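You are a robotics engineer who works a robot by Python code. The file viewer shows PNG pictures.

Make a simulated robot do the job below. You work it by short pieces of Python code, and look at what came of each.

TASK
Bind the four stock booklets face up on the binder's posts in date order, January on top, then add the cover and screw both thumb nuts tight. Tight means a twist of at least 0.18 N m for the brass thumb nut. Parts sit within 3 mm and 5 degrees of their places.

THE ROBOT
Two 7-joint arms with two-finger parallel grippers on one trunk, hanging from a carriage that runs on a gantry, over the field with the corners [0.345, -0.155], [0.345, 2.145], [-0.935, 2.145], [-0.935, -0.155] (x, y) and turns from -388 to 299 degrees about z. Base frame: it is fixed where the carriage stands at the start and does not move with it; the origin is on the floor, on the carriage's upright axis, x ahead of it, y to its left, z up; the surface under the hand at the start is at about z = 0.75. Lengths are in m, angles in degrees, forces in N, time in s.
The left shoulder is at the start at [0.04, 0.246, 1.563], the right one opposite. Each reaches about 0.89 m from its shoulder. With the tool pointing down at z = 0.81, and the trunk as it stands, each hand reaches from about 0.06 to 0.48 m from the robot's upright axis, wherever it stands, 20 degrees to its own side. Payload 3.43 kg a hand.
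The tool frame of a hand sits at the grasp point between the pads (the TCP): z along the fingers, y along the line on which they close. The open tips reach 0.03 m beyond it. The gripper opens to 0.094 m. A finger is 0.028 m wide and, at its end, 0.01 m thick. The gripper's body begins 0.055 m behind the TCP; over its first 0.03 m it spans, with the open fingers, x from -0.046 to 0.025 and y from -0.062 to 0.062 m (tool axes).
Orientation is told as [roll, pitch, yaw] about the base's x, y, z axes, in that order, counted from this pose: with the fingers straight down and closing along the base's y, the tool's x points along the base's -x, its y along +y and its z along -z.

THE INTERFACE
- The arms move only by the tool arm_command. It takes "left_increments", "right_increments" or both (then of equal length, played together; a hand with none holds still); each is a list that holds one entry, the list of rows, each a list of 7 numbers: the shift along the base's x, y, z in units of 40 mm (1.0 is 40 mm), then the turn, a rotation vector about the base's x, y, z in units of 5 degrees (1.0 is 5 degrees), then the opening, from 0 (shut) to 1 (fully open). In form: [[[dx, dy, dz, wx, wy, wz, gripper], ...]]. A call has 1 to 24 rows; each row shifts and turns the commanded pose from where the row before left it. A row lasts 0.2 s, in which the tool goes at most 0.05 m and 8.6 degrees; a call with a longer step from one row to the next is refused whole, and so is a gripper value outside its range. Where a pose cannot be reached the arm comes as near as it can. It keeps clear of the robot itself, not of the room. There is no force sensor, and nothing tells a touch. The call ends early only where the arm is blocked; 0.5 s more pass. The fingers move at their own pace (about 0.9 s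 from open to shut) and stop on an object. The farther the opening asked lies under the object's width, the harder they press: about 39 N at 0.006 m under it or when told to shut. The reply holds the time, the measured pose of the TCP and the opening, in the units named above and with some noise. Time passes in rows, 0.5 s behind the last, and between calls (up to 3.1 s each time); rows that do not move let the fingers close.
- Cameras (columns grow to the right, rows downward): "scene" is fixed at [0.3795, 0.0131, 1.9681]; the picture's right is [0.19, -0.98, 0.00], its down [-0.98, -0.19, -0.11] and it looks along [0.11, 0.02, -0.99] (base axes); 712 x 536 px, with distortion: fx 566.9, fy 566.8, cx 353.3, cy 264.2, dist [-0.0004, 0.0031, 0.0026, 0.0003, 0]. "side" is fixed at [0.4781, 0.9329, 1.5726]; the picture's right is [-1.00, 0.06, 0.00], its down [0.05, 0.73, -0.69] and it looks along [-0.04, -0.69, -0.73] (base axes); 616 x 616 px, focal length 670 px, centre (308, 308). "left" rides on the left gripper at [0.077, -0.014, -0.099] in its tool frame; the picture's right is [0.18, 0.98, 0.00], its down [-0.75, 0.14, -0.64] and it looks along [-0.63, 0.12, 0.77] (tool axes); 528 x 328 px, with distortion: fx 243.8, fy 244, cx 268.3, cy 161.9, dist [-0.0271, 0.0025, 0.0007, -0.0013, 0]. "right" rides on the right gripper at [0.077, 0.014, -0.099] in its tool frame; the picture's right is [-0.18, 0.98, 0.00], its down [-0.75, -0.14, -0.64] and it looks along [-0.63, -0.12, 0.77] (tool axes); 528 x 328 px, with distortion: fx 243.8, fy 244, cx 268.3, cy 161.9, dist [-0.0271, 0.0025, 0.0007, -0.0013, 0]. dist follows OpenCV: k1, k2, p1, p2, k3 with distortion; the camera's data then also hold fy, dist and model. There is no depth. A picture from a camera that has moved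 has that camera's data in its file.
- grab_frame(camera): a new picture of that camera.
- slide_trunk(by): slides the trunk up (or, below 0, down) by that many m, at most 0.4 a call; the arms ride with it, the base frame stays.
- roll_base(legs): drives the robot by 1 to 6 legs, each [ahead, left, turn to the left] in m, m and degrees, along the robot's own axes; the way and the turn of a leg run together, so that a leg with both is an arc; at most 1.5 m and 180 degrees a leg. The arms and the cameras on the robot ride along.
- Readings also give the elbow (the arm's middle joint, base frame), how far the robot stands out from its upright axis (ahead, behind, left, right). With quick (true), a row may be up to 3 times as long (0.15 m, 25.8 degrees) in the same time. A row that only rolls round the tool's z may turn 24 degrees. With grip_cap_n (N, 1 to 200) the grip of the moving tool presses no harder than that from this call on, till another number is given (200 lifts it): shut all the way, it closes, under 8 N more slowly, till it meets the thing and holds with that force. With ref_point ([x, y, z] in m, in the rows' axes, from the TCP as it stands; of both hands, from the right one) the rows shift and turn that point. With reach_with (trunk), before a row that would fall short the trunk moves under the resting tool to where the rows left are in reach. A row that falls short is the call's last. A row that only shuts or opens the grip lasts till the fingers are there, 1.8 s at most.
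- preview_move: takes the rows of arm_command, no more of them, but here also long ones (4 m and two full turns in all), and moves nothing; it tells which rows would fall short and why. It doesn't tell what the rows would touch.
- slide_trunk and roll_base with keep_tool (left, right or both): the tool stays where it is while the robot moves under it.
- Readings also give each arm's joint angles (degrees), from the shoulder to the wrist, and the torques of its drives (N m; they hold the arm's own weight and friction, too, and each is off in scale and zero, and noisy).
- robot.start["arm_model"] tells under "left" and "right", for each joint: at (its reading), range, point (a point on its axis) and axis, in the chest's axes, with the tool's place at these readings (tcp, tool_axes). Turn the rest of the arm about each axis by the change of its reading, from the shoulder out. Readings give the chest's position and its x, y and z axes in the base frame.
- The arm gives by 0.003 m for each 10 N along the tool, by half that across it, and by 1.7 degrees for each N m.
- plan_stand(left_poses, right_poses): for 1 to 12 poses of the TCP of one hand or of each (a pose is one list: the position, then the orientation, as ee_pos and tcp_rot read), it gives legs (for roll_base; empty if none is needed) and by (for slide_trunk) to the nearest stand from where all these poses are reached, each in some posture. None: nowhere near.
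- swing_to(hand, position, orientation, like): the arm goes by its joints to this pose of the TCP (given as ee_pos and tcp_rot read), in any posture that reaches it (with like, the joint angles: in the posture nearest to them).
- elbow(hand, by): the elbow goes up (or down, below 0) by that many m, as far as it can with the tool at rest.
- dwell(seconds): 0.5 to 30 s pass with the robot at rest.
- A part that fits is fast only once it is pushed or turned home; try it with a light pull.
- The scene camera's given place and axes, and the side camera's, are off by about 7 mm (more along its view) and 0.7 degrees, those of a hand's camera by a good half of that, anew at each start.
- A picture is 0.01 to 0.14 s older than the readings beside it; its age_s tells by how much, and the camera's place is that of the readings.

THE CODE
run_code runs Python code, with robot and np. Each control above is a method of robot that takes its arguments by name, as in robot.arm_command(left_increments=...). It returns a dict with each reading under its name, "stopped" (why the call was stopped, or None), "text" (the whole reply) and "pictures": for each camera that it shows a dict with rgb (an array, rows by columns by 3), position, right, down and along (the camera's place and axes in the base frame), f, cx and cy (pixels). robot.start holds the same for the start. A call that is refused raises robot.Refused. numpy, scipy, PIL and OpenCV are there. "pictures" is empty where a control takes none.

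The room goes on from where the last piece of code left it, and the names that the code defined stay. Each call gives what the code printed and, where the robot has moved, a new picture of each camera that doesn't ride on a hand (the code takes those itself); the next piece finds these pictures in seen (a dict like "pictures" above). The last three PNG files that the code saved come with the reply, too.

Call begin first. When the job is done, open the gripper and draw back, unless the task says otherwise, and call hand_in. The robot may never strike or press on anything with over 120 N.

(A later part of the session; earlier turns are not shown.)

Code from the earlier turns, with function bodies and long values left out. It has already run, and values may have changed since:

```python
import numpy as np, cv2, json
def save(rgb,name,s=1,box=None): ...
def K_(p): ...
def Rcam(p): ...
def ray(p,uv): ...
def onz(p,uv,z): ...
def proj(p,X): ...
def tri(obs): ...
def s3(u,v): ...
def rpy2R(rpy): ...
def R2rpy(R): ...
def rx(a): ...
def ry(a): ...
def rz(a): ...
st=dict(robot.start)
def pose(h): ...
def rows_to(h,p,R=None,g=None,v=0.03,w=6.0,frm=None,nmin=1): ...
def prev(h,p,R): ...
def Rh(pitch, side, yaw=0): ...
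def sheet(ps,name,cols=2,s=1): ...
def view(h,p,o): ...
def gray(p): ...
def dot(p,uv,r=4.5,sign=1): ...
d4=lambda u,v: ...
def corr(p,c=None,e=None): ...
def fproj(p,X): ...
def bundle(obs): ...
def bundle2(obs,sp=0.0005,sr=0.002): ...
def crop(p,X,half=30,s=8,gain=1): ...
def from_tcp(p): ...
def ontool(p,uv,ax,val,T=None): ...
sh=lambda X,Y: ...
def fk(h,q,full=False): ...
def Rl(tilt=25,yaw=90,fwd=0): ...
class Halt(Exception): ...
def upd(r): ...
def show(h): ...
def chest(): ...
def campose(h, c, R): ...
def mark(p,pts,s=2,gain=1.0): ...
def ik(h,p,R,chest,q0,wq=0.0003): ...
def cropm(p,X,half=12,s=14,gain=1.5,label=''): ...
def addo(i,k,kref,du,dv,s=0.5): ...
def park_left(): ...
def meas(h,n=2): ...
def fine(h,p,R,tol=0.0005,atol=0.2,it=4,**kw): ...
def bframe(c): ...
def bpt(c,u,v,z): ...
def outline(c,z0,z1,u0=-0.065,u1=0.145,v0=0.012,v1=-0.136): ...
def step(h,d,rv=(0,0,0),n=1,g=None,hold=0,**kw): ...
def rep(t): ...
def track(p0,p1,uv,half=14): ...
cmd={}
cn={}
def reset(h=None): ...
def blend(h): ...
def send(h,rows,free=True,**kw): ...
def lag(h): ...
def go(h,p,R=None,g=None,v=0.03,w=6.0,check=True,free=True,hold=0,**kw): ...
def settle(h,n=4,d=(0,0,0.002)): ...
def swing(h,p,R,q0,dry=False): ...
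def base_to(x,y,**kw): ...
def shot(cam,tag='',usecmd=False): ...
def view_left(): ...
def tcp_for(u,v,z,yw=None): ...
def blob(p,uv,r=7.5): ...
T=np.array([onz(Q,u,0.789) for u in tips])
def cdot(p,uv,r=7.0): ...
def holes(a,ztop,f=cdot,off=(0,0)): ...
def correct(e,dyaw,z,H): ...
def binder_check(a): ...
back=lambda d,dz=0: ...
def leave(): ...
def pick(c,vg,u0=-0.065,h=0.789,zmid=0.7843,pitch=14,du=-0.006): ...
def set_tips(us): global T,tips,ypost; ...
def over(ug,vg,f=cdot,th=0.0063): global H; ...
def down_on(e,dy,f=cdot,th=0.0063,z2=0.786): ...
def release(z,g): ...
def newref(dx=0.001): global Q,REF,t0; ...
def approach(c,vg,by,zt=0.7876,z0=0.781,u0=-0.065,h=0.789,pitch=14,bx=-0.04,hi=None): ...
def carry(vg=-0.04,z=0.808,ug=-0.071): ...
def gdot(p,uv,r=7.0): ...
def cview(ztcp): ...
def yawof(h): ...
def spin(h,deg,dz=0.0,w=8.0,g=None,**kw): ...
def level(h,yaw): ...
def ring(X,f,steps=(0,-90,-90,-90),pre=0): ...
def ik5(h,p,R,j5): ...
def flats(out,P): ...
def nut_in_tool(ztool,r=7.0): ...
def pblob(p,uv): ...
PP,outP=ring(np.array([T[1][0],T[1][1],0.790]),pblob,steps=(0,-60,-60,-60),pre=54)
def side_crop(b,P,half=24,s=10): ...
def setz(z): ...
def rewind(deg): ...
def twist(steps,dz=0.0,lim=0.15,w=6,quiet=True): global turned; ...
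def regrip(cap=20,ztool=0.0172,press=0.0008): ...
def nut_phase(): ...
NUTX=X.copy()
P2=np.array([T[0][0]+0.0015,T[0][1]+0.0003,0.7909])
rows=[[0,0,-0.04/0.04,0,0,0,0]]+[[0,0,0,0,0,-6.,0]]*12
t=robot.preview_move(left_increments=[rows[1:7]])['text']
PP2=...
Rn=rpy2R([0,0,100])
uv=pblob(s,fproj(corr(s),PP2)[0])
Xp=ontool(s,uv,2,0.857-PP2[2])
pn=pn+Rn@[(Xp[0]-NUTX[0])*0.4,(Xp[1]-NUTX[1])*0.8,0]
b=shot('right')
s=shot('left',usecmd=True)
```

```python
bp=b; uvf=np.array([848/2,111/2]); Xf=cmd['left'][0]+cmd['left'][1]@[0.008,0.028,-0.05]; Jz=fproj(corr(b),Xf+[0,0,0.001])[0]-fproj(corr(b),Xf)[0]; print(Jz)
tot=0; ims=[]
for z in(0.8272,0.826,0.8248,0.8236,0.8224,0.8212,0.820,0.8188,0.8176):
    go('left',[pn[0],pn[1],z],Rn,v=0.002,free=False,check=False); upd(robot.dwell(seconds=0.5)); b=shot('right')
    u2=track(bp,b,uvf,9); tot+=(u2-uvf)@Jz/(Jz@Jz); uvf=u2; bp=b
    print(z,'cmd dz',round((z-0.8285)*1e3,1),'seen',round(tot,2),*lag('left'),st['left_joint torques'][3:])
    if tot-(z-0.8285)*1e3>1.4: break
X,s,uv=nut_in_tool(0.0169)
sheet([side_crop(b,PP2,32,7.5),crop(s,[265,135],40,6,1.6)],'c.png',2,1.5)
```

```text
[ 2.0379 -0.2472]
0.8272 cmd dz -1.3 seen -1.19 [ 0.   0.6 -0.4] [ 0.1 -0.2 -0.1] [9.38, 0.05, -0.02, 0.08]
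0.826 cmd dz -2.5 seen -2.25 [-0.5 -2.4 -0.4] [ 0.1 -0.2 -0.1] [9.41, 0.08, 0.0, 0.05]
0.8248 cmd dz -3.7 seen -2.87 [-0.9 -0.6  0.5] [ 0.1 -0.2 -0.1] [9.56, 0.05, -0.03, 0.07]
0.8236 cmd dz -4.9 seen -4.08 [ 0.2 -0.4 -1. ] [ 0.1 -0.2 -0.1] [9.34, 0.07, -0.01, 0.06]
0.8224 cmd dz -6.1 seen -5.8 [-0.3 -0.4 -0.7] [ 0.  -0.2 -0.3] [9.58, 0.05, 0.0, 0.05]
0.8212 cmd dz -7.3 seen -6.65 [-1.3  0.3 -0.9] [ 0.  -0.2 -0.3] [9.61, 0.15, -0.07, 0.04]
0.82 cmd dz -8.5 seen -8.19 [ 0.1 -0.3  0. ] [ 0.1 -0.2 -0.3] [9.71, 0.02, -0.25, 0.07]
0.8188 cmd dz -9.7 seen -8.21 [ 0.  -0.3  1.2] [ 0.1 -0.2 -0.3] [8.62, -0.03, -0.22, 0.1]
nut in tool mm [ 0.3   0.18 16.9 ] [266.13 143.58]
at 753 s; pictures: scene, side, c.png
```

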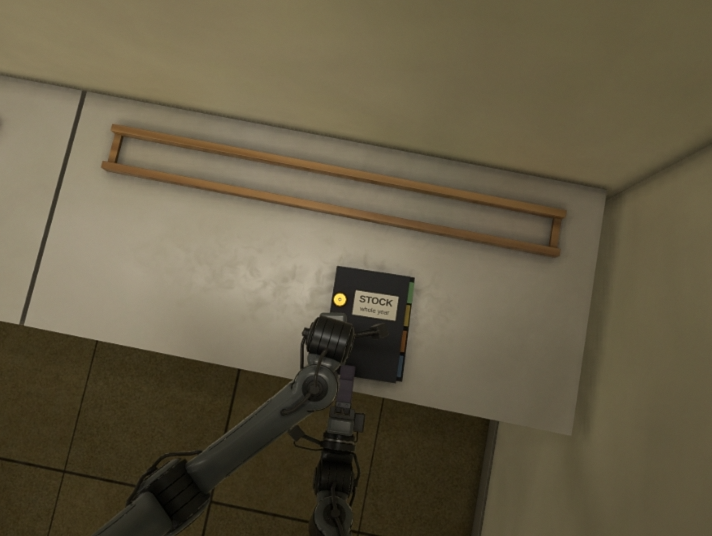

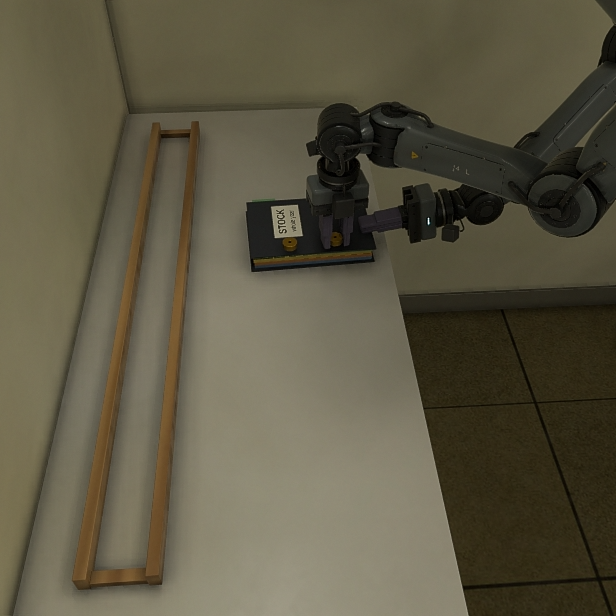

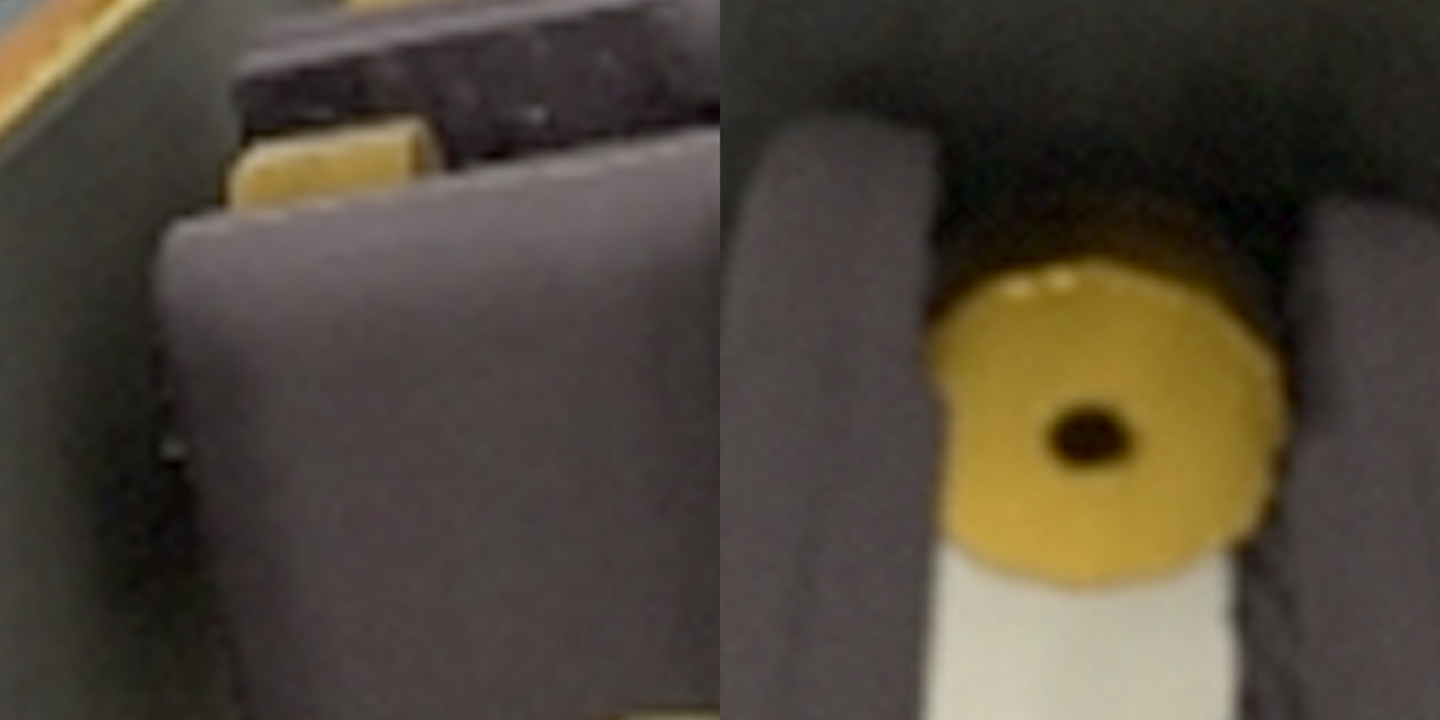

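```python
turned=0
p,R=cmd['left']; step('left',(0,0,-0.0005))
tight=twist([30]*11,dz=-0.0008,quiet=False)
z=st['left_ee_pos'][2]; setz(z+0.0016); print('pull',st['left_ee_pos'],lag('left'),st['left_joint torques'])
setz(z-0.0003); print('neutral',st['left_ee_pos'],lag('left'),st['left_joint torques'],st['right_joint torques'])
```

```text
turned 30 T7 -0.01 0.06 z 0.8199 open 0.0235 yawlag -0.0
turned 60 T7 -0.01 -0.02 z 0.8198 open 0.0235 yawlag 0.1
turned 90 T7 0.10 0.02 z 0.8198 open 0.0235 yawlag -0.3
turned 120 T7 0.01 0.00 z 0.8197 open 0.0235 yawlag -0.0
turned 150 T7 0.06 0.16 z 0.8196 open 0.0235 yawlag -0.2
turned 180 T7 0.06 0.11 z 0.8196 open 0.0235 yawlag -0.3
turned 210 T7 0.06 -0.01 z 0.8195 open 0.0235 yawlag -0.3
turned 240 T7 0.05 0.03 z 0.8193 open 0.0235 yawlag -0.2
turned 270 T7 0.06 0.02 z 0.8193 open 0.0235 yawlag -0.3
turned 300 T7 0.00 0.06 z 0.8192 open 0.0235 yawlag -0.3
turned 330 T7 0.00 0.09 z 0.8191 open 0.0235 yawlag -0.3
[19.9, -8.0, -26.2, 67.9, -69.3, -88.1, -133.6] (array([-0.3,  0.2,  1.5]), array([ 0.4,  0. , -0.3]))
pull [0.3693, 0.0478, 0.8192] (array([-0.3,  0.2, -1.5]), array([0.1, 0.1, 0. ])) [18.25, -8.45, 0.49, 10.41, 0.05, -0.16, 0.05]
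neutral [0.3693, 0.0478, 0.8192] (array([-0.3,  0.2,  0.4]), array([0.1, 0.1, 0. ])) [17.1, -8.08, 0.35, 10.65, 0.11, 0.12, 0.07] [-2.85, -6.31, -2.25, 3.89, 0.22, -0.71, 0.09]
at 776 s; pictures: scene, side
```

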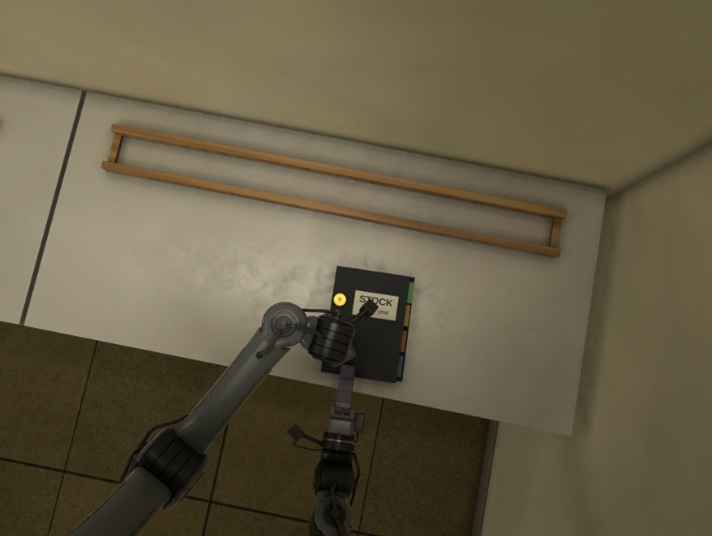

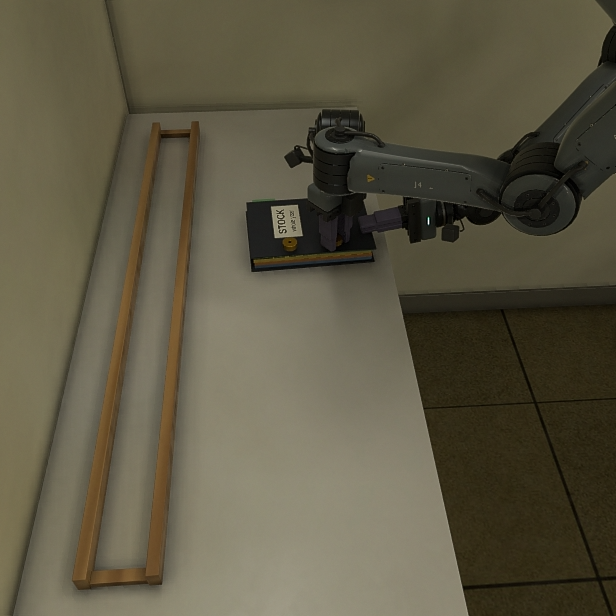

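```python
def stroke_back(deg,cap=22):
    step('left',(0,0,0),g=0.42,hold=2); spin('left',100); b=shot('right'); spin('left',deg-100)
    cmd['left']=(pose('left')[0],cmd['left'][1]); cn['left']=1; settle('left',4,(0,0,0.002))
    z=max(0.8200-0.00085*turned/360,0.8168); p,R=cmd['left']; go('left',[p[0],p[1],z+0.002],R,v=0.002,check=False); go('left',[p[0],p[1],z],R,v=0.002,check=False)
    X,s,uv=nut_in_tool(0.0169+z-(0.8200-0.00085*turned/360)); assert np.hypot(X[0],X[1])<0.003
    p,R=cmd['left']; d=R@[X[0]*0.7,X[1],0]
    go('left',p+d+[0,0,0.002],R,free=False,check=False); go('left',p+d,R,free=False,check=False)
    step('left',(0,0,0),g=0.0,hold=3,grip_cap_n=cap); print('grip',st['left_opening'],lag('left'),st['left_joint angles'])
    return side_crop(b,PP2,32,7.5)
ims=[]
for i in range(2):
    ims.append(stroke_back(330))
    if twist([30]*11,dz=-0.00085): break
sheet(ims,'c.png',2,1.3)
```

```text
nut in tool mm [-0.09  0.09 16.9 ] [265.84 144.1 ]
grip 0.0247 (array([-1.3, -1.4, -0.3]), array([-0.4,  0. ,  0. ])) [11.8, -9.3, -40.1, 76.5, 37.3, -91.7, 104.1]
turned 360 T7 0.00 0.03 z 0.8187 open 0.0247 yawlag -0.1
turned 450 T7 0.03 0.11 z 0.8184 open 0.0247 yawlag 0.2
turned 540 T7 0.12 0.16 z 0.8182 open 0.0245 yawlag -0.1
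turned 600 T7 0.04 0.14 z 0.8182 open 0.0245 yawlag -0.1
turned 630 T7 -0.02 0.13 z 0.8181 open 0.0245 yawlag -0.3
turned 660 T7 0.09 0.11 z 0.8184 open 0.0244 yawlag 0.0
[20.4, -7.6, -26.7, 67.8, -70.6, -87.1, -131.5] (array([-0.4, -0.3,  0. ]), array([-0.3, -0.2,  0. ]))
nut in tool mm [-0.79  0.47 16.9 ] [266.28 145.17]
grip 0.0249 (array([ 0.2, -0.2, -0.6]), array([-0.1, -0.1,  0.2])) [11.7, -8.9, -40.0, 76.8, 33.5, -91.6, 107.8]
turned 690 T7 0.01 0.14 z 0.8191 open 0.0249 yawlag -0.1
turned 780 T7 0.03 0.17 z 0.8189 open 0.0249 yawlag -0.4
turned 870 T7 -0.02 0.03 z 0.8185 open 0.0249 yawlag 0.1
turned 930 T7 0.01 0.03 z 0.8184 open 0.0249 yawlag -0.0
turned 960 T7 -0.02 0.06 z 0.8184 open 0.0249 yawlag -0.2
turned 990 T7 0.06 0.09 z 0.8181 open 0.0249 yawlag -0.0
[19.9, -8.0, -26.4, 67.9, -68.7, -88.0, -133.6] (array([-0.6, -0.1,  0.4]), array([ 0.2, -0.1, -0. ]))
at 850 s; pictures: scene, side, c.png
```

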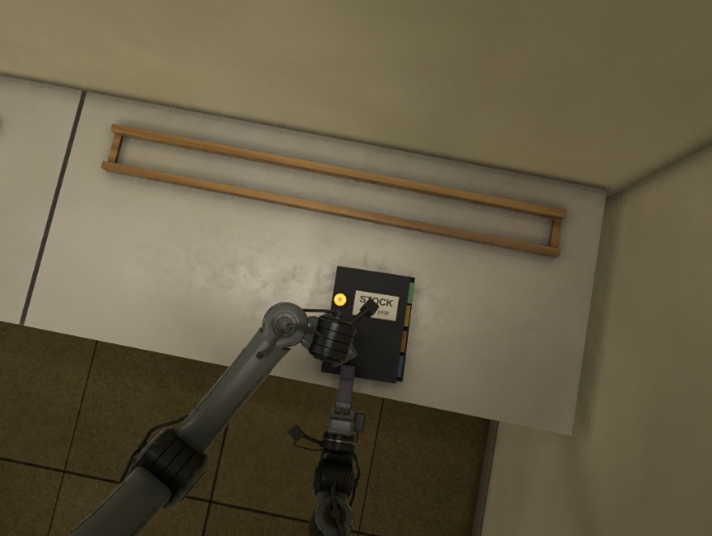

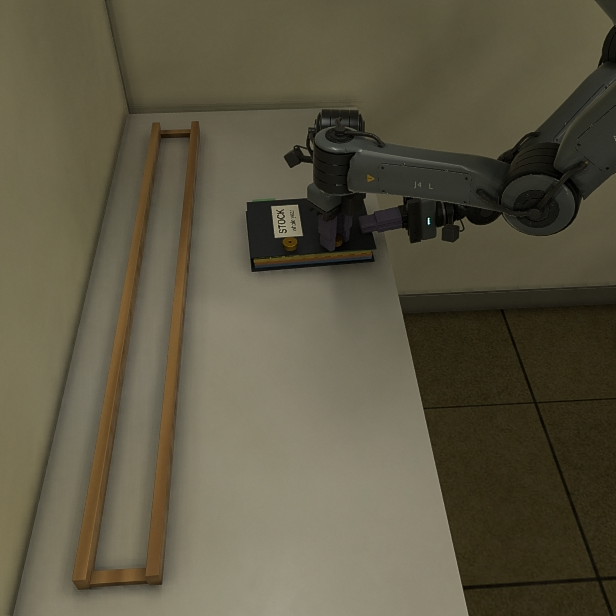

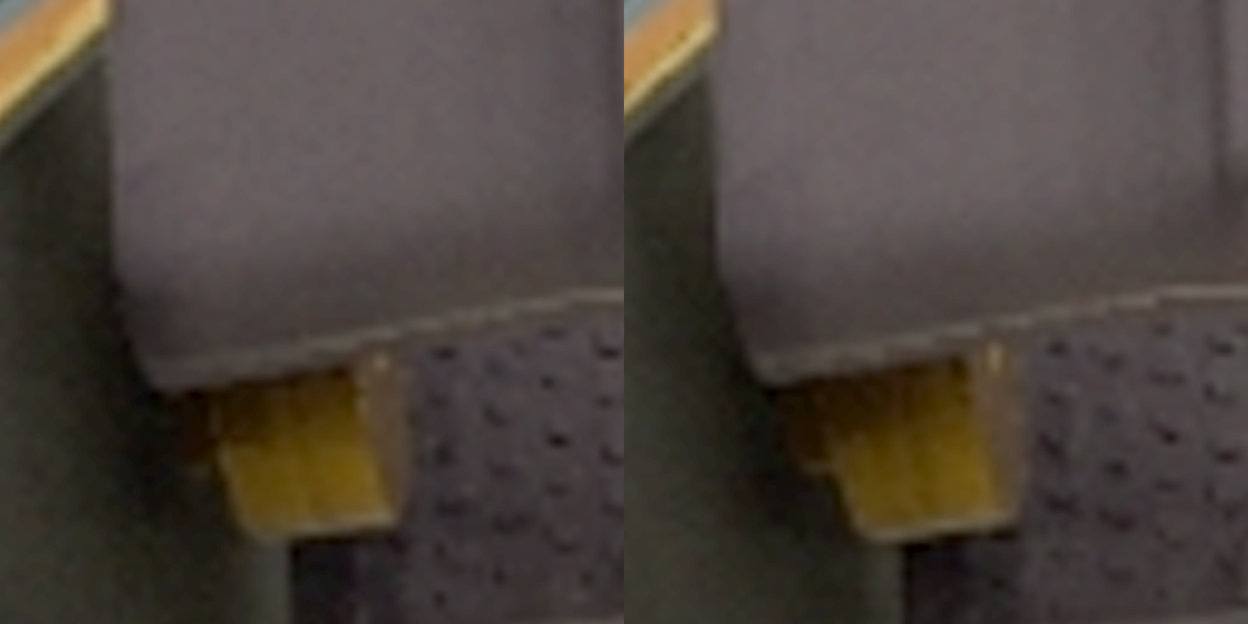

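```python
stroke_back(330,cap=200)
tight=twist([15]*22,dz=-0.00085,lim=0.22,quiet=False)
```

```text
nut in tool mm [-0.89  0.52 16.9 ] [266.33 145.32]
grip 0.0229 (array([0.6, 1.5, 0.6]), array([-0.2, -0.1, -0.1])) [11.5, -8.9, -39.9, 77.1, 33.4, -91.6, 107.4]
turned 1005 T7 -0.01 0.11 z 0.8183 open 0.0229 yawlag 0.3
turned 1020 T7 0.06 0.01 z 0.8182 open 0.0229 yawlag 0.1
turned 1035 T7 -0.02 0.08 z 0.8182 open 0.0229 yawlag 0.3
turned 1050 T7 0.14 -0.03 z 0.8182 open 0.0229 yawlag 0.0
turned 1065 T7 0.03 0.02 z 0.8181 open 0.0229 yawlag 0.2
turned 1080 T7 0.12 0.13 z 0.8181 open 0.0229 yawlag 0.1
turned 1095 T7 0.09 0.12 z 0.8178 open 0.0229 yawlag -0.3
turned 1110 T7 0.10 0.14 z 0.8177 open 0.0229 yawlag -0.2
turned 1125 T7 0.03 0.02 z 0.8177 open 0.0229 yawlag -0.2
turned 1140 T7 0.00 0.00 z 0.8177 open 0.0229 yawlag -0.1
turned 1155 T7 0.02 0.08 z 0.8169 open 0.0229 yawlag 0.1
turned 1170 T7 0.01 -0.02 z 0.8169 open 0.0229 yawlag -0.2
turned 1185 T7 -0.01 -0.01 z 0.8169 open 0.0229 yawlag 0.0
turned 1200 T7 0.04 -0.02 z 0.8169 open 0.0229 yawlag -0.2
turned 1215 T7 -0.02 -0.01 z 0.8168 open 0.0229 yawlag 0.0
turned 1230 T7 0.05 -0.02 z 0.8168 open 0.0229 yawlag 0.0
turned 1245 T7 0.06 0.11 z 0.8168 open 0.0229 yawlag -0.1
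turned 1260 T7 -0.02 0.09 z 0.8169 open 0.0229 yawlag 0.1
turned 1275 T7 0.04 0.10 z 0.8169 open 0.0229 yawlag 0.1
turned 1290 T7 0.02 0.06 z 0.8169 open 0.0229 yawlag 0.2
turned 1305 T7 0.06 0.07 z 0.8171 open 0.0229 yawlag 0.2
turned 1320 T7 0.03 0.07 z 0.8171 open 0.0229 yawlag 0.3
[20.5, -7.5, -27.4, 67.5, -70.1, -86.7, -131.2] (array([1.4, 0.8, 0.1]), array([-0. ,  0. ,  0.3]))
at 899 s; pictures: scene, side
```

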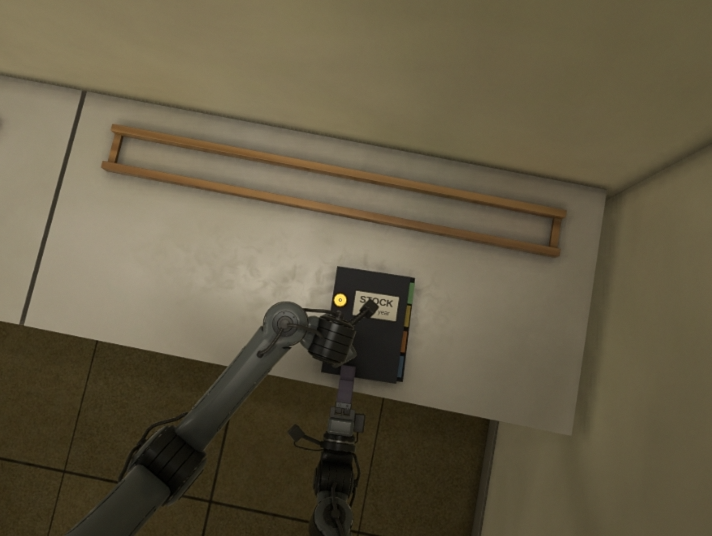

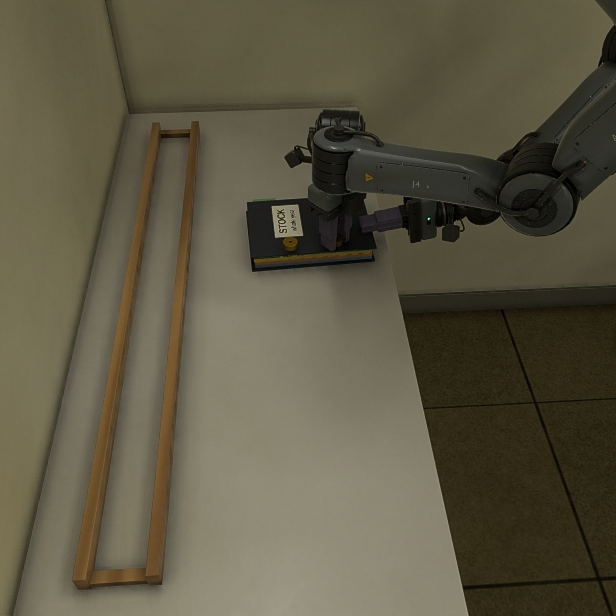

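```python
show('left'); show('right'); print(turned, PP, PP2)
```

```text
left [0.3702, 0.0459, 0.8171] [0.1, 0.2, 130.4] open 0.0229 q [20.5, -7.5, -27.4, 67.5, -70.1, -86.7, -131.2] elbow [0.1299, 0.2541, 1.0496] t 898.5
right [0.2915, 0.0059, 0.7982] [80.8, 0.0, -86.4] open 0.0003 q [-30.4, -7.3, -21.5, 83.5, 15.6, 26.7, 82.1] elbow [-0.1582, -0.1245, 1.0473] t 898.5
1320 [0.4478 0.0526 0.7909] [0.3698 0.0473 0.7905]
at 899 s; pictures: none, as the robot has not moved
```

```python
im=stroke_back(330,cap=200)
r=twist([15]*22,dz=-0.00085,lim=0.22,quiet=False)
print(r)
save(im,'a.png') if im is not None else None
```

```text
nut in tool mm [-0.14  0.51 16.9 ] [266.56 144.28]
grip 0.0245 (array([ 0.7,  0. , -1.1]), array([ 0. ,  0.1, -0.1])) [11.6, -9.1, -40.0, 76.3, 34.2, -91.3, 106.9]
torque rose
turned 1335 T7 0.07 0.12 z 0.8155 open 0.0245 yawlag 0.1
turned 1350 T7 0.02 -0.06 z 0.8166 open 0.0245 yawlag 0.1
turned 1365 T7 -0.05 0.03 z 0.8166 open 0.0245 yawlag 0.1
turned 1380 T7 -0.06 0.00 z 0.8166 open 0.0245 yawlag 0.1
turned 1395 T7 -0.10 0.07 z 0.8156 open 0.0245 yawlag 0.1
turned 1410 T7 -0.06 0.01 z 0.8156 open 0.0245 yawlag 0.3
turned 1425 T7 -0.11 0.00 z 0.8156 open 0.0245 yawlag 0.1
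turned 1440 T7 -0.08 -0.01 z 0.8152 open 0.0232 yawlag 0.1
turned 1455 T7 -0.15 0.07 z 0.8152 open 0.0231 yawlag 0.1
turned 1470 T7 -0.08 -0.08 z 0.8152 open 0.0231 yawlag 0.1
turned 1485 T7 -0.12 0.04 z 0.8151 open 0.0231 yawlag 0.2
turned 1500 T7 -0.11 -0.10 z 0.8151 open 0.0231 yawlag 0.2
turned 1515 T7 -0.19 -0.07 z 0.8151 open 0.0231 yawlag 0.4
turned 1530 T7 -0.19 -0.07 z 0.8150 open 0.0231 yawlag 0.4
turned 1545 T7 -0.14 -0.07 z 0.8150 open 0.0231 yawlag 0.3
turned 1560 T7 -0.16 -0.11 z 0.8150 open 0.0231 yawlag 0.3
turned 1575 T7 0.01 0.01 z 0.8150 open 0.0231 yawlag 0.1
turned 1590 T7 -0.27 -0.04 z 0.8150 open 0.0231 yawlag 0.4
turned 1605 T7 -0.06 0.03 z 0.8150 open 0.0231 yawlag 0.4
turned 1620 T7 -0.66 -0.59 z 0.8149 open 0.0234 yawlag 1.2
[20.8, -7.0, -28.4, 67.4, -69.9, -85.8, -99.8] (array([ 1.3,  0.8, -1.1]), array([-0.2, -0.2,  1.2]))
True
at 945 s; pictures: scene, side, a.png
```

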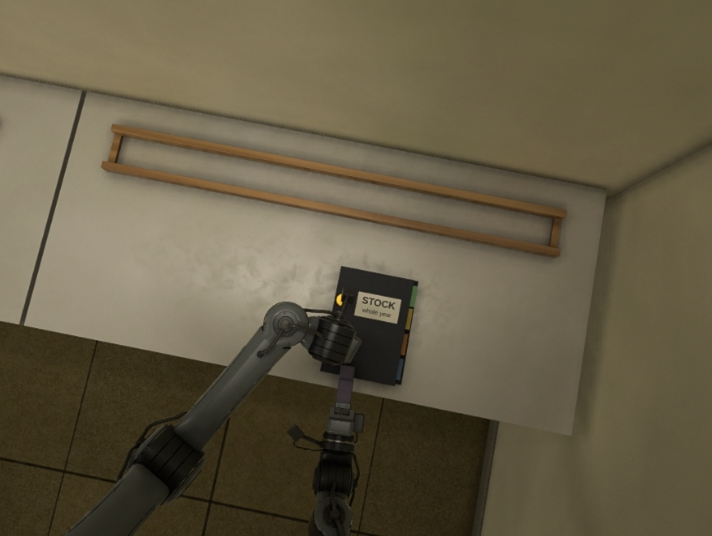

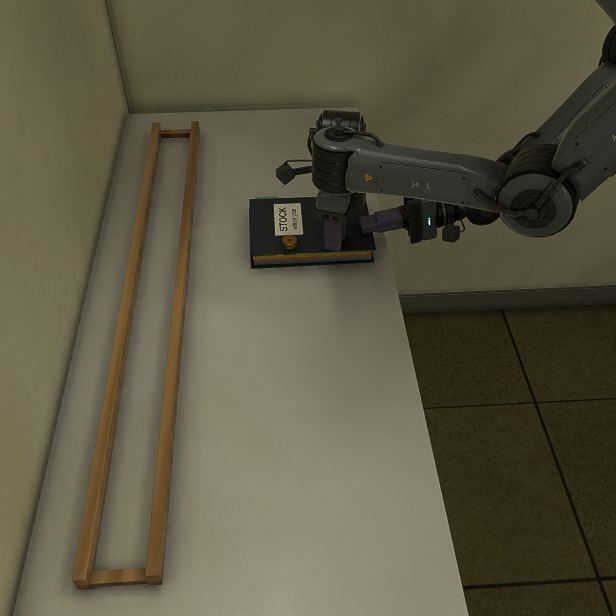

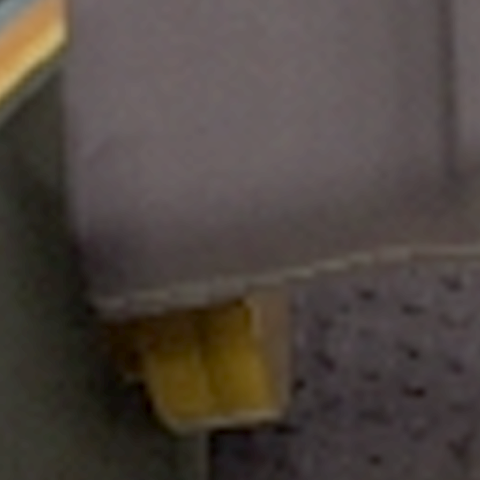

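```python
for i in range(4):
    upd(robot.dwell(seconds=0.5)); print(st['left_joint torques'], st['left_opening'], lag('left'))
b=shot('right'); l=shot('left',usecmd=True)
from PIL import Image
Image.fromarray(b['rgb']).resize((1056,656),Image.LANCZOS).save('a.png')
Image.fromarray(l['rgb']).resize((1056,656),Image.LANCZOS).save('b.png')
print(st['right_joint torques'], lag('right'))
```

```text
[16.59, -7.89, -0.07, 10.92, -0.88, -0.4, -0.54] 0.0234 (array([ 1.3,  0.8, -1.1]), array([ 0.1, -0.4,  1.1]))
[16.54, -8.25, -0.38, 10.64, -0.81, -0.67, -0.53] 0.0234 (array([ 1.3,  0.8, -1.1]), array([ 0. , -0.4,  1.1]))
[16.87, -8.52, 0.36, 10.04, -0.91, -0.63, -0.59] 0.0234 (array([ 1.2,  0.8, -1.1]), array([ 0. , -0.4,  1.1]))
[16.38, -8.06, 0.58, 10.51, -0.92, -0.46, -0.58] 0.0234 (array([ 1.2,  0.8, -1.1]), array([ 0.1, -0.4,  1.1]))
[-0.74, -5.39, -0.82, 4.85, 0.74, -0.37, 0.03] (array([0.3, 0.5, 4.3]), array([ 0.2, -0.8,  0.1]))
at 947 s; pictures: scene, side, a.png, b.png
```

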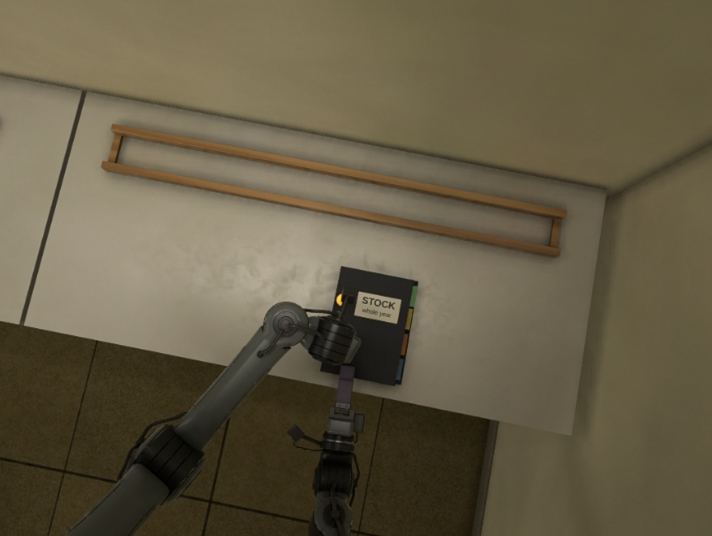

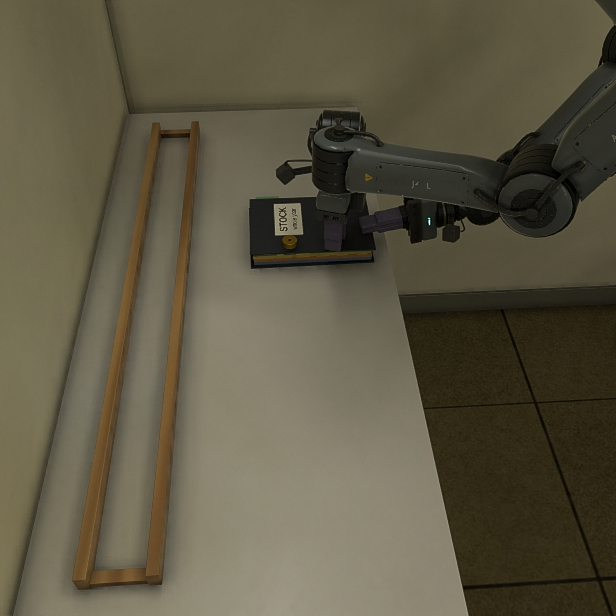

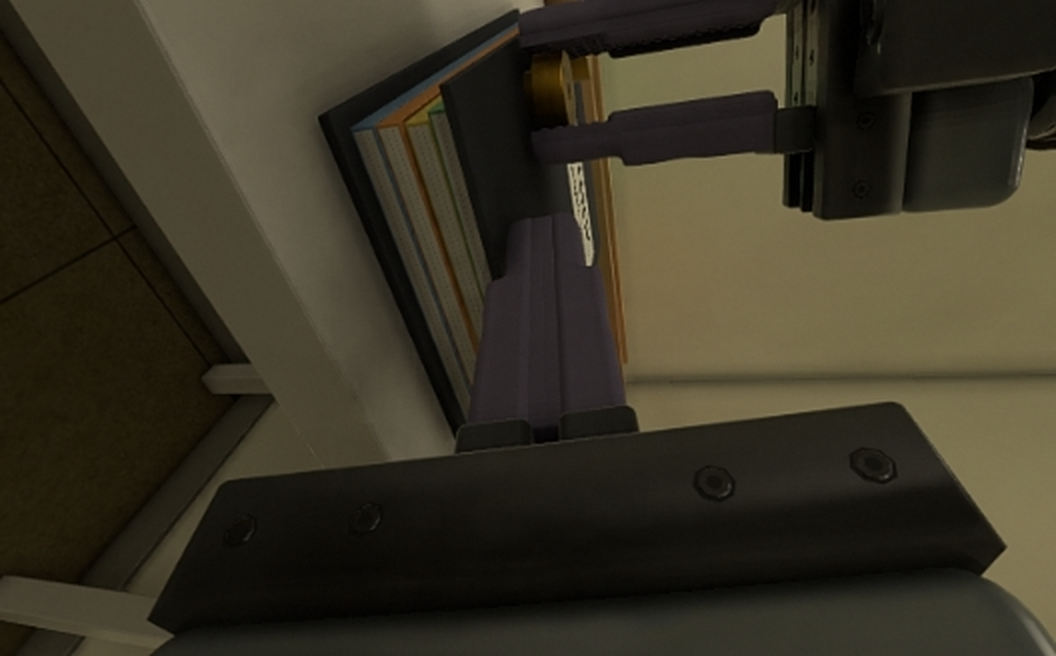

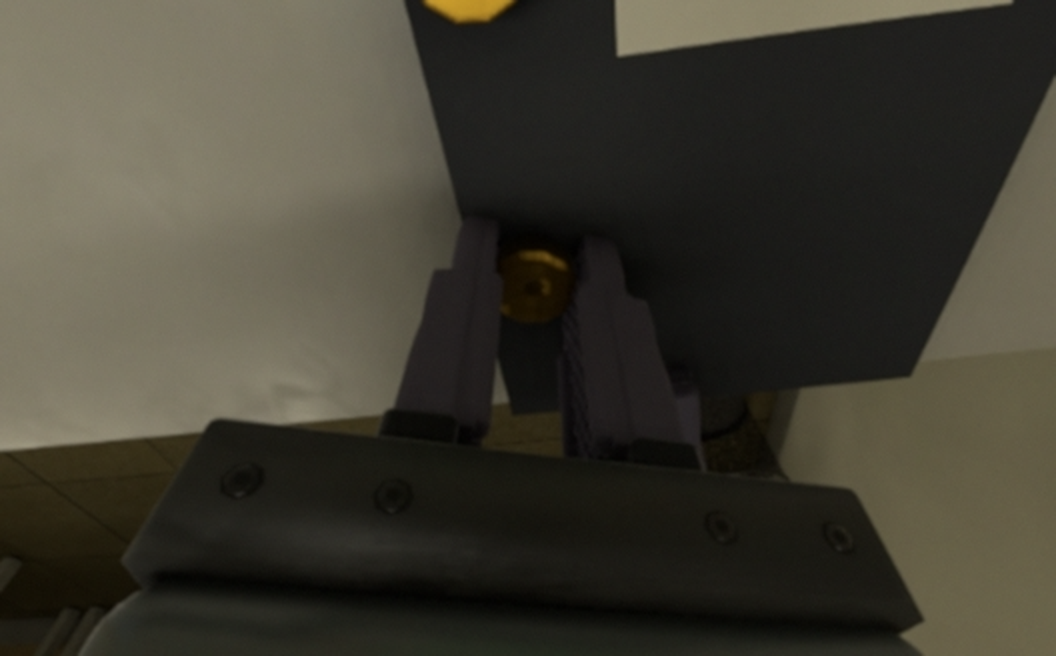

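```python
spin('left',0.6); upd(robot.dwell(seconds=0.5)); print(st['left_joint torques'],lag('left'))
step('left',(0,0,0),g=0.5,hold=2)
cmd['left']=(pose('left')[0],cmd['left'][1]); cn['left']=1
p,R=cmd['left']
go('left',[p[0],p[1],0.850],R,v=0.01)
show('left')
b=shot('right'); l=shot('left',usecmd=True)
Image.fromarray(b['rgb']).crop((200,0,340,120)).resize((1120,960),Image.LANCZOS).save('a.png')
Image.fromarray(l['rgb']).resize((1056,656),Image.LANCZOS).save('b.png')
```

```text
[17.29, -8.09, 0.73, 10.59, -0.52, -0.62, -0.34] (array([ 1.2,  0.8, -1.1]), array([ 0. , -0.4,  0.5]))
left [0.3665, 0.045, 0.8479] [0.2, 0.4, 160.8] open 0.0473 q [10.3, -9.2, -26.8, 83.1, -29.1, -96.9, -142.2] elbow [0.0756, 0.2473, 1.0298] t 951.5
at 952 s; pictures: scene, side, a.png, b.png
```

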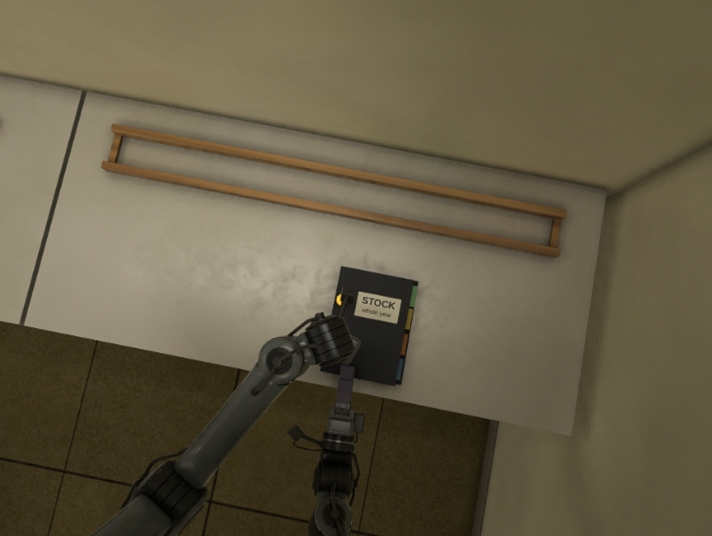

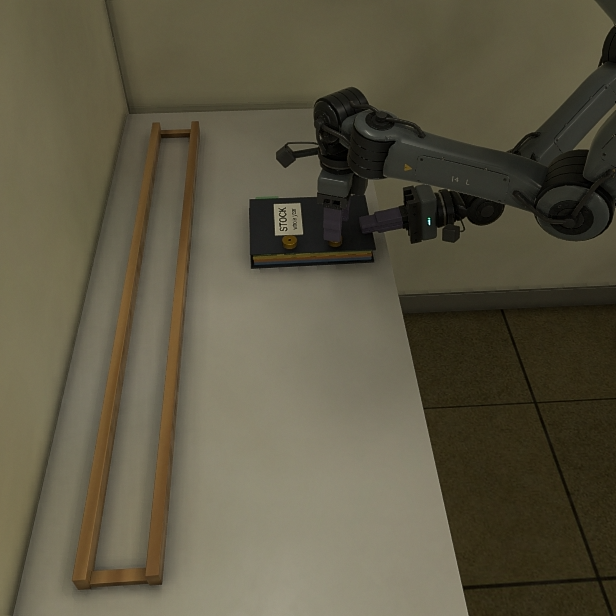

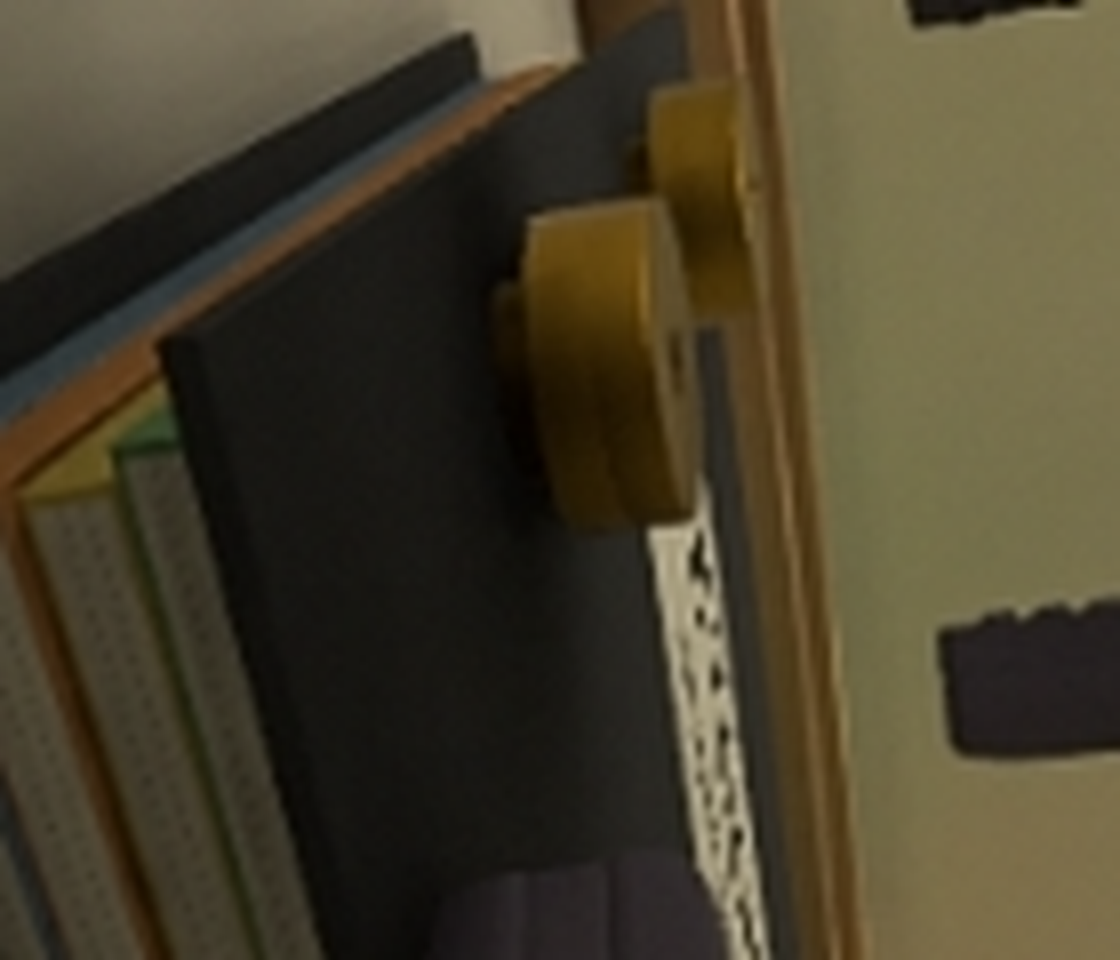

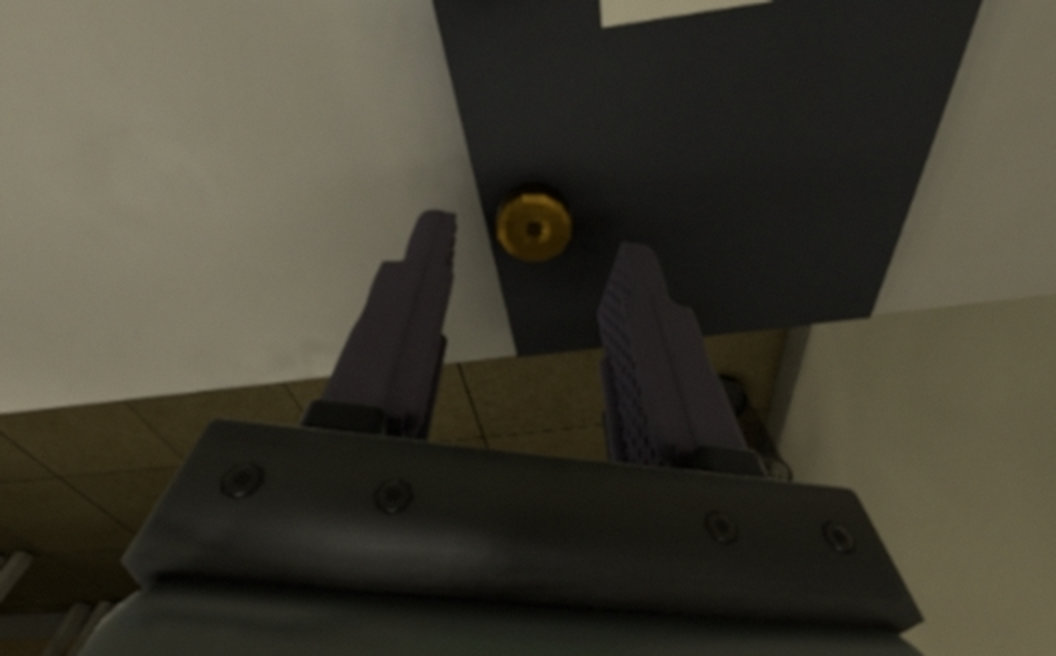

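```python
spin('left',284)
show('left')
cmd['left']=(pose('left')[0],cmd['left'][1]); cn['left']=1
p,R=cmd['left']
go('left',[0.449,0.052,0.850],R,v=0.012)
settle('left',4,(0,0,0.002))
show('left'); print(lag('left'))
go('left',[0.449,0.052,0.835],R,v=0.005)
upd(robot.dwell(seconds=0.5))
X,s,uv=nut_in_tool(0.0169+0.835-0.8166)
show('left')
Image.fromarray(s['rgb']).resize((1056,656),Image.LANCZOS).save('b.png')
```

```text
left [0.3686, 0.0448, 0.848] [-0.2, 0.1, 84.7] open 0.0473 q [16.7, -8.3, -48.2, 76.9, 60.1, -98.0, 73.4] elbow [0.1024, 0.2401, 1.0393] t 959.4
Traceback (most recent call last):
  File "code106", line 5, in <module>
    go('left',[0.449,0.052,0.850],R,v=0.012)
    ~~^^^^^^^^^^^^^^^^^^^^^^^^^^^^^^^^^^^^^^
  File "code32", line 31, in go
    if 'every row is in reach' not in t: raise Halt('preview: '+t)
                                         ^^^^^^^^^^^^^^^^^^^^^^^^^
Halt: preview: left hand would fall short: row 1 (row 1: the arm would meet the robot's body; short by 0.051 m and 0.0 degrees; another posture of the arm reaches the last pose; with reach_with the robot looks for a place from which the rows are in reach)
at 959 s; pictures: scene, side
```

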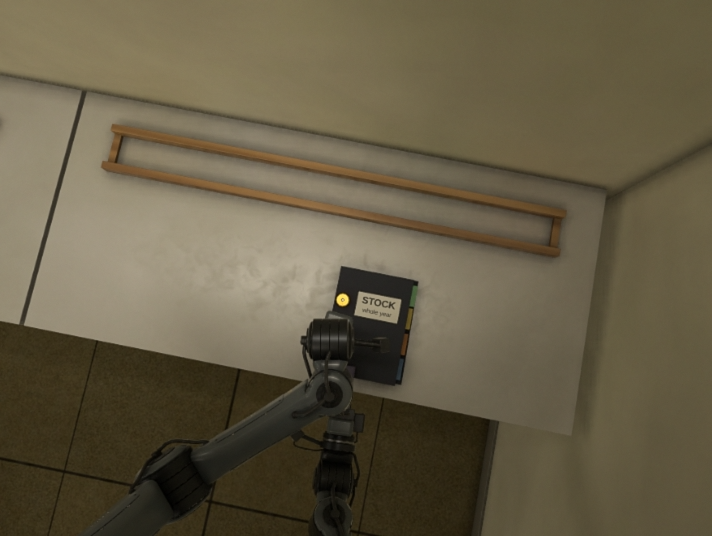

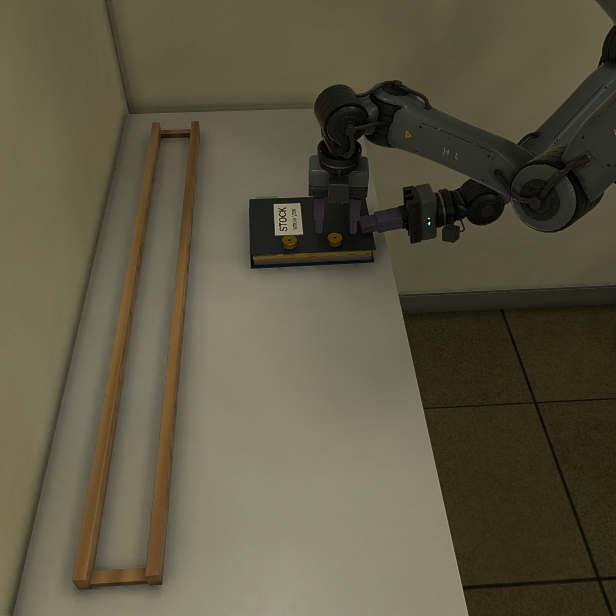

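```python
p,R=cmd['left']; print(p, st['left_joint angles'])
def pv(rows):
    r=robot.preview_move(left_increments=[rows]); return r['text'][:260]
d=(np.array([0.449,0.052,0.850])-p)/0.04
for sp in (0,-30,-60,-90,-130,-175,-220,-260,20):
    rows=[]
    n=int(np.ceil(abs(sp)/60))
    for i in range(n): rows.append([0,0,0,0,0,sp/n/5,0.5])
    rows+= [list(d/4)+[0,0,0,0.5]]*4
    rows+= [[0,0,-0.033/0.04,0,0,0,0.5]]
    rows+= [[0,0,0,0,0,-4,0.5]]
    print(sp,pv(rows))
```

```text
[0.3686 0.0448 0.848 ] [16.7, -8.3, -48.2, 76.9, 60.1, -98.0, 73.4]
0 left hand would fall short: row 2, 3, 4, 5, 6 (row 2: the arm would meet the robot's body; short by 0.01 m and 0.0 degrees; another posture of the arm reaches the last pose; with reach_with the robot looks for a place from which the rows are in reach)
-30 left hand would fall short: row 3, 4, 5, 6, 7 (row 3: the arm would meet the robot's body; short by 0.01 m and 0.0 degrees; another posture of the arm reaches the last pose; with reach_with the robot looks for a place from which the rows are in reach)
-60 left hand would fall short: row 3, 4, 5, 6, 7 (row 3: the arm would meet the robot's body; short by 0.016 m and 0.0 degrees; another posture of the arm reaches the last pose; with reach_with the robot looks for a place from which the rows are in reach)
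-90 left hand would fall short: row 4, 5, 6, 7, 8 (row 4: the arm would meet the robot's body; short by 0.01 m and 0.0 degrees; another posture of the arm reaches the last pose; with reach_with the robot looks for a place from which the rows are in reach)
-130 left hand would fall short: row 5, 6, 7, 8, 9 (row 5: the arm would meet the robot's body; short by 0.009 m and 0.0 degrees; another posture of the arm reaches the last pose; with reach_with the robot looks for a place from which the rows are in reach)
-175 left hand would fall short: row 5, 6, 7, 8, 9 (row 5: the arm would meet the robot's body; short by 0.019 m and 0.0 degrees; another posture of the arm reaches the last pose; with reach_with the robot looks for a place from which the rows are in reach)
-220 left hand would fall short: row 5, 6, 7, 8, 9, 10 (row 5: the arm would meet the robot's body; short by 0.02 m and 0.0 degrees; another posture of the arm reaches the last pose; with reach_with the robot looks for a place from which the rows are in reach)
-260 left hand would fall short: row 6, 7, 8, 9, 10, 11 (row 6: the arm would meet the robot's body; short by 0.02 m and 0.0 degrees; another posture of the arm reaches the last pose; with reach_with the robot looks for a place from which the rows are in reach)
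20 left hand would fall short: row 3, 4, 5, 6, 7 (row 3: the arm would meet the robot's body; short by 0.01 m and 0.0 degrees; another posture of the arm reaches the last pose; with reach_with the robot looks for a place from which the rows are in reach)
at 959 s; pictures: scene, side
```

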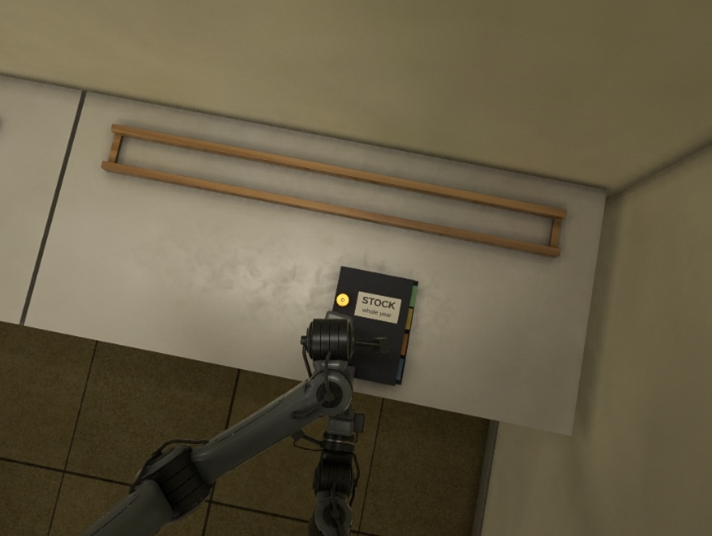

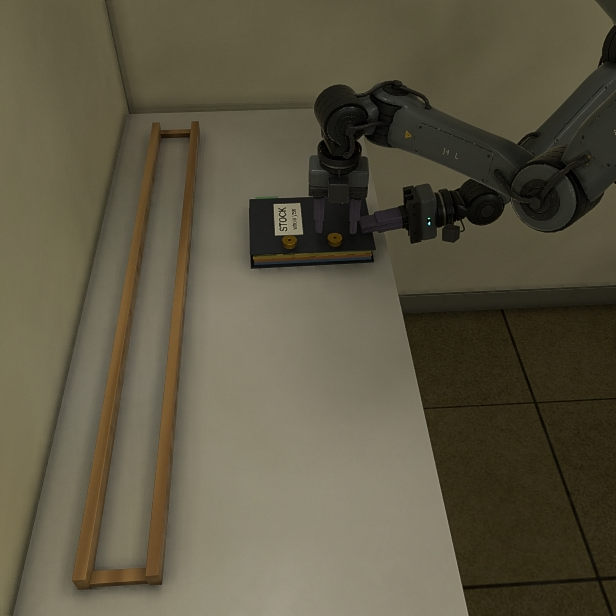

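```python
go('left',[p[0],p[1],0.865],R,v=0.01)
r=robot.elbow(hand='left',by=0.03); upd(r); print(r['text'][:400]); show('left')
cmd['left']=(pose('left')[0],cmd['left'][1])
p,R=cmd['left']
d=(np.array([0.449,0.052,0.865])-p)/0.04
rows=[list(d/4)+[0,0,0,0.5]]*4+[[0,0,-0.048/0.04,0,0,0,0.5]]+[[0,0,0,0,0,-4,0.5]]
print(pv(rows))
```

```text
time_s: 960.9
left_ee_pos: [0.3681, 0.0435, 0.866]
left_tcp_rot: [-0.1, 0.0, 84.4]
left_opening: 0.0473
left_joint angles: [21.1, -6.9, -53.9, 76.3, 72.1, -103.5, 66.2]
left_joint torques: [14.63, -8.63, 0.93, 8.29, 0.07, -0.09, 0.09]
left_elbow: [0.123, 0.2465, 1.0439]
left hand out of reach, approached as far as the arm can: row 1
right_ee_pos: [0.2903, 0.006, 0.7998]
right_tcp_rot: [80.8, 0.0, 
left [0.3681, 0.0435, 0.866] [-0.1, 0.0, 84.4] open 0.0473 q [21.1, -6.9, -53.9, 76.3, 72.1, -103.5, 66.2] elbow [0.123, 0.2465, 1.0439] t 960.9
left hand would fall short: row 2, 3, 4, 5, 6 (row 2: the arm would meet the robot's body; short by 0.018 m and 0.0 degrees; another posture of the arm reaches the last pose; with reach_with the robot looks for a place from which the rows are in reach)
at 961 s; pictures: scene, side
```

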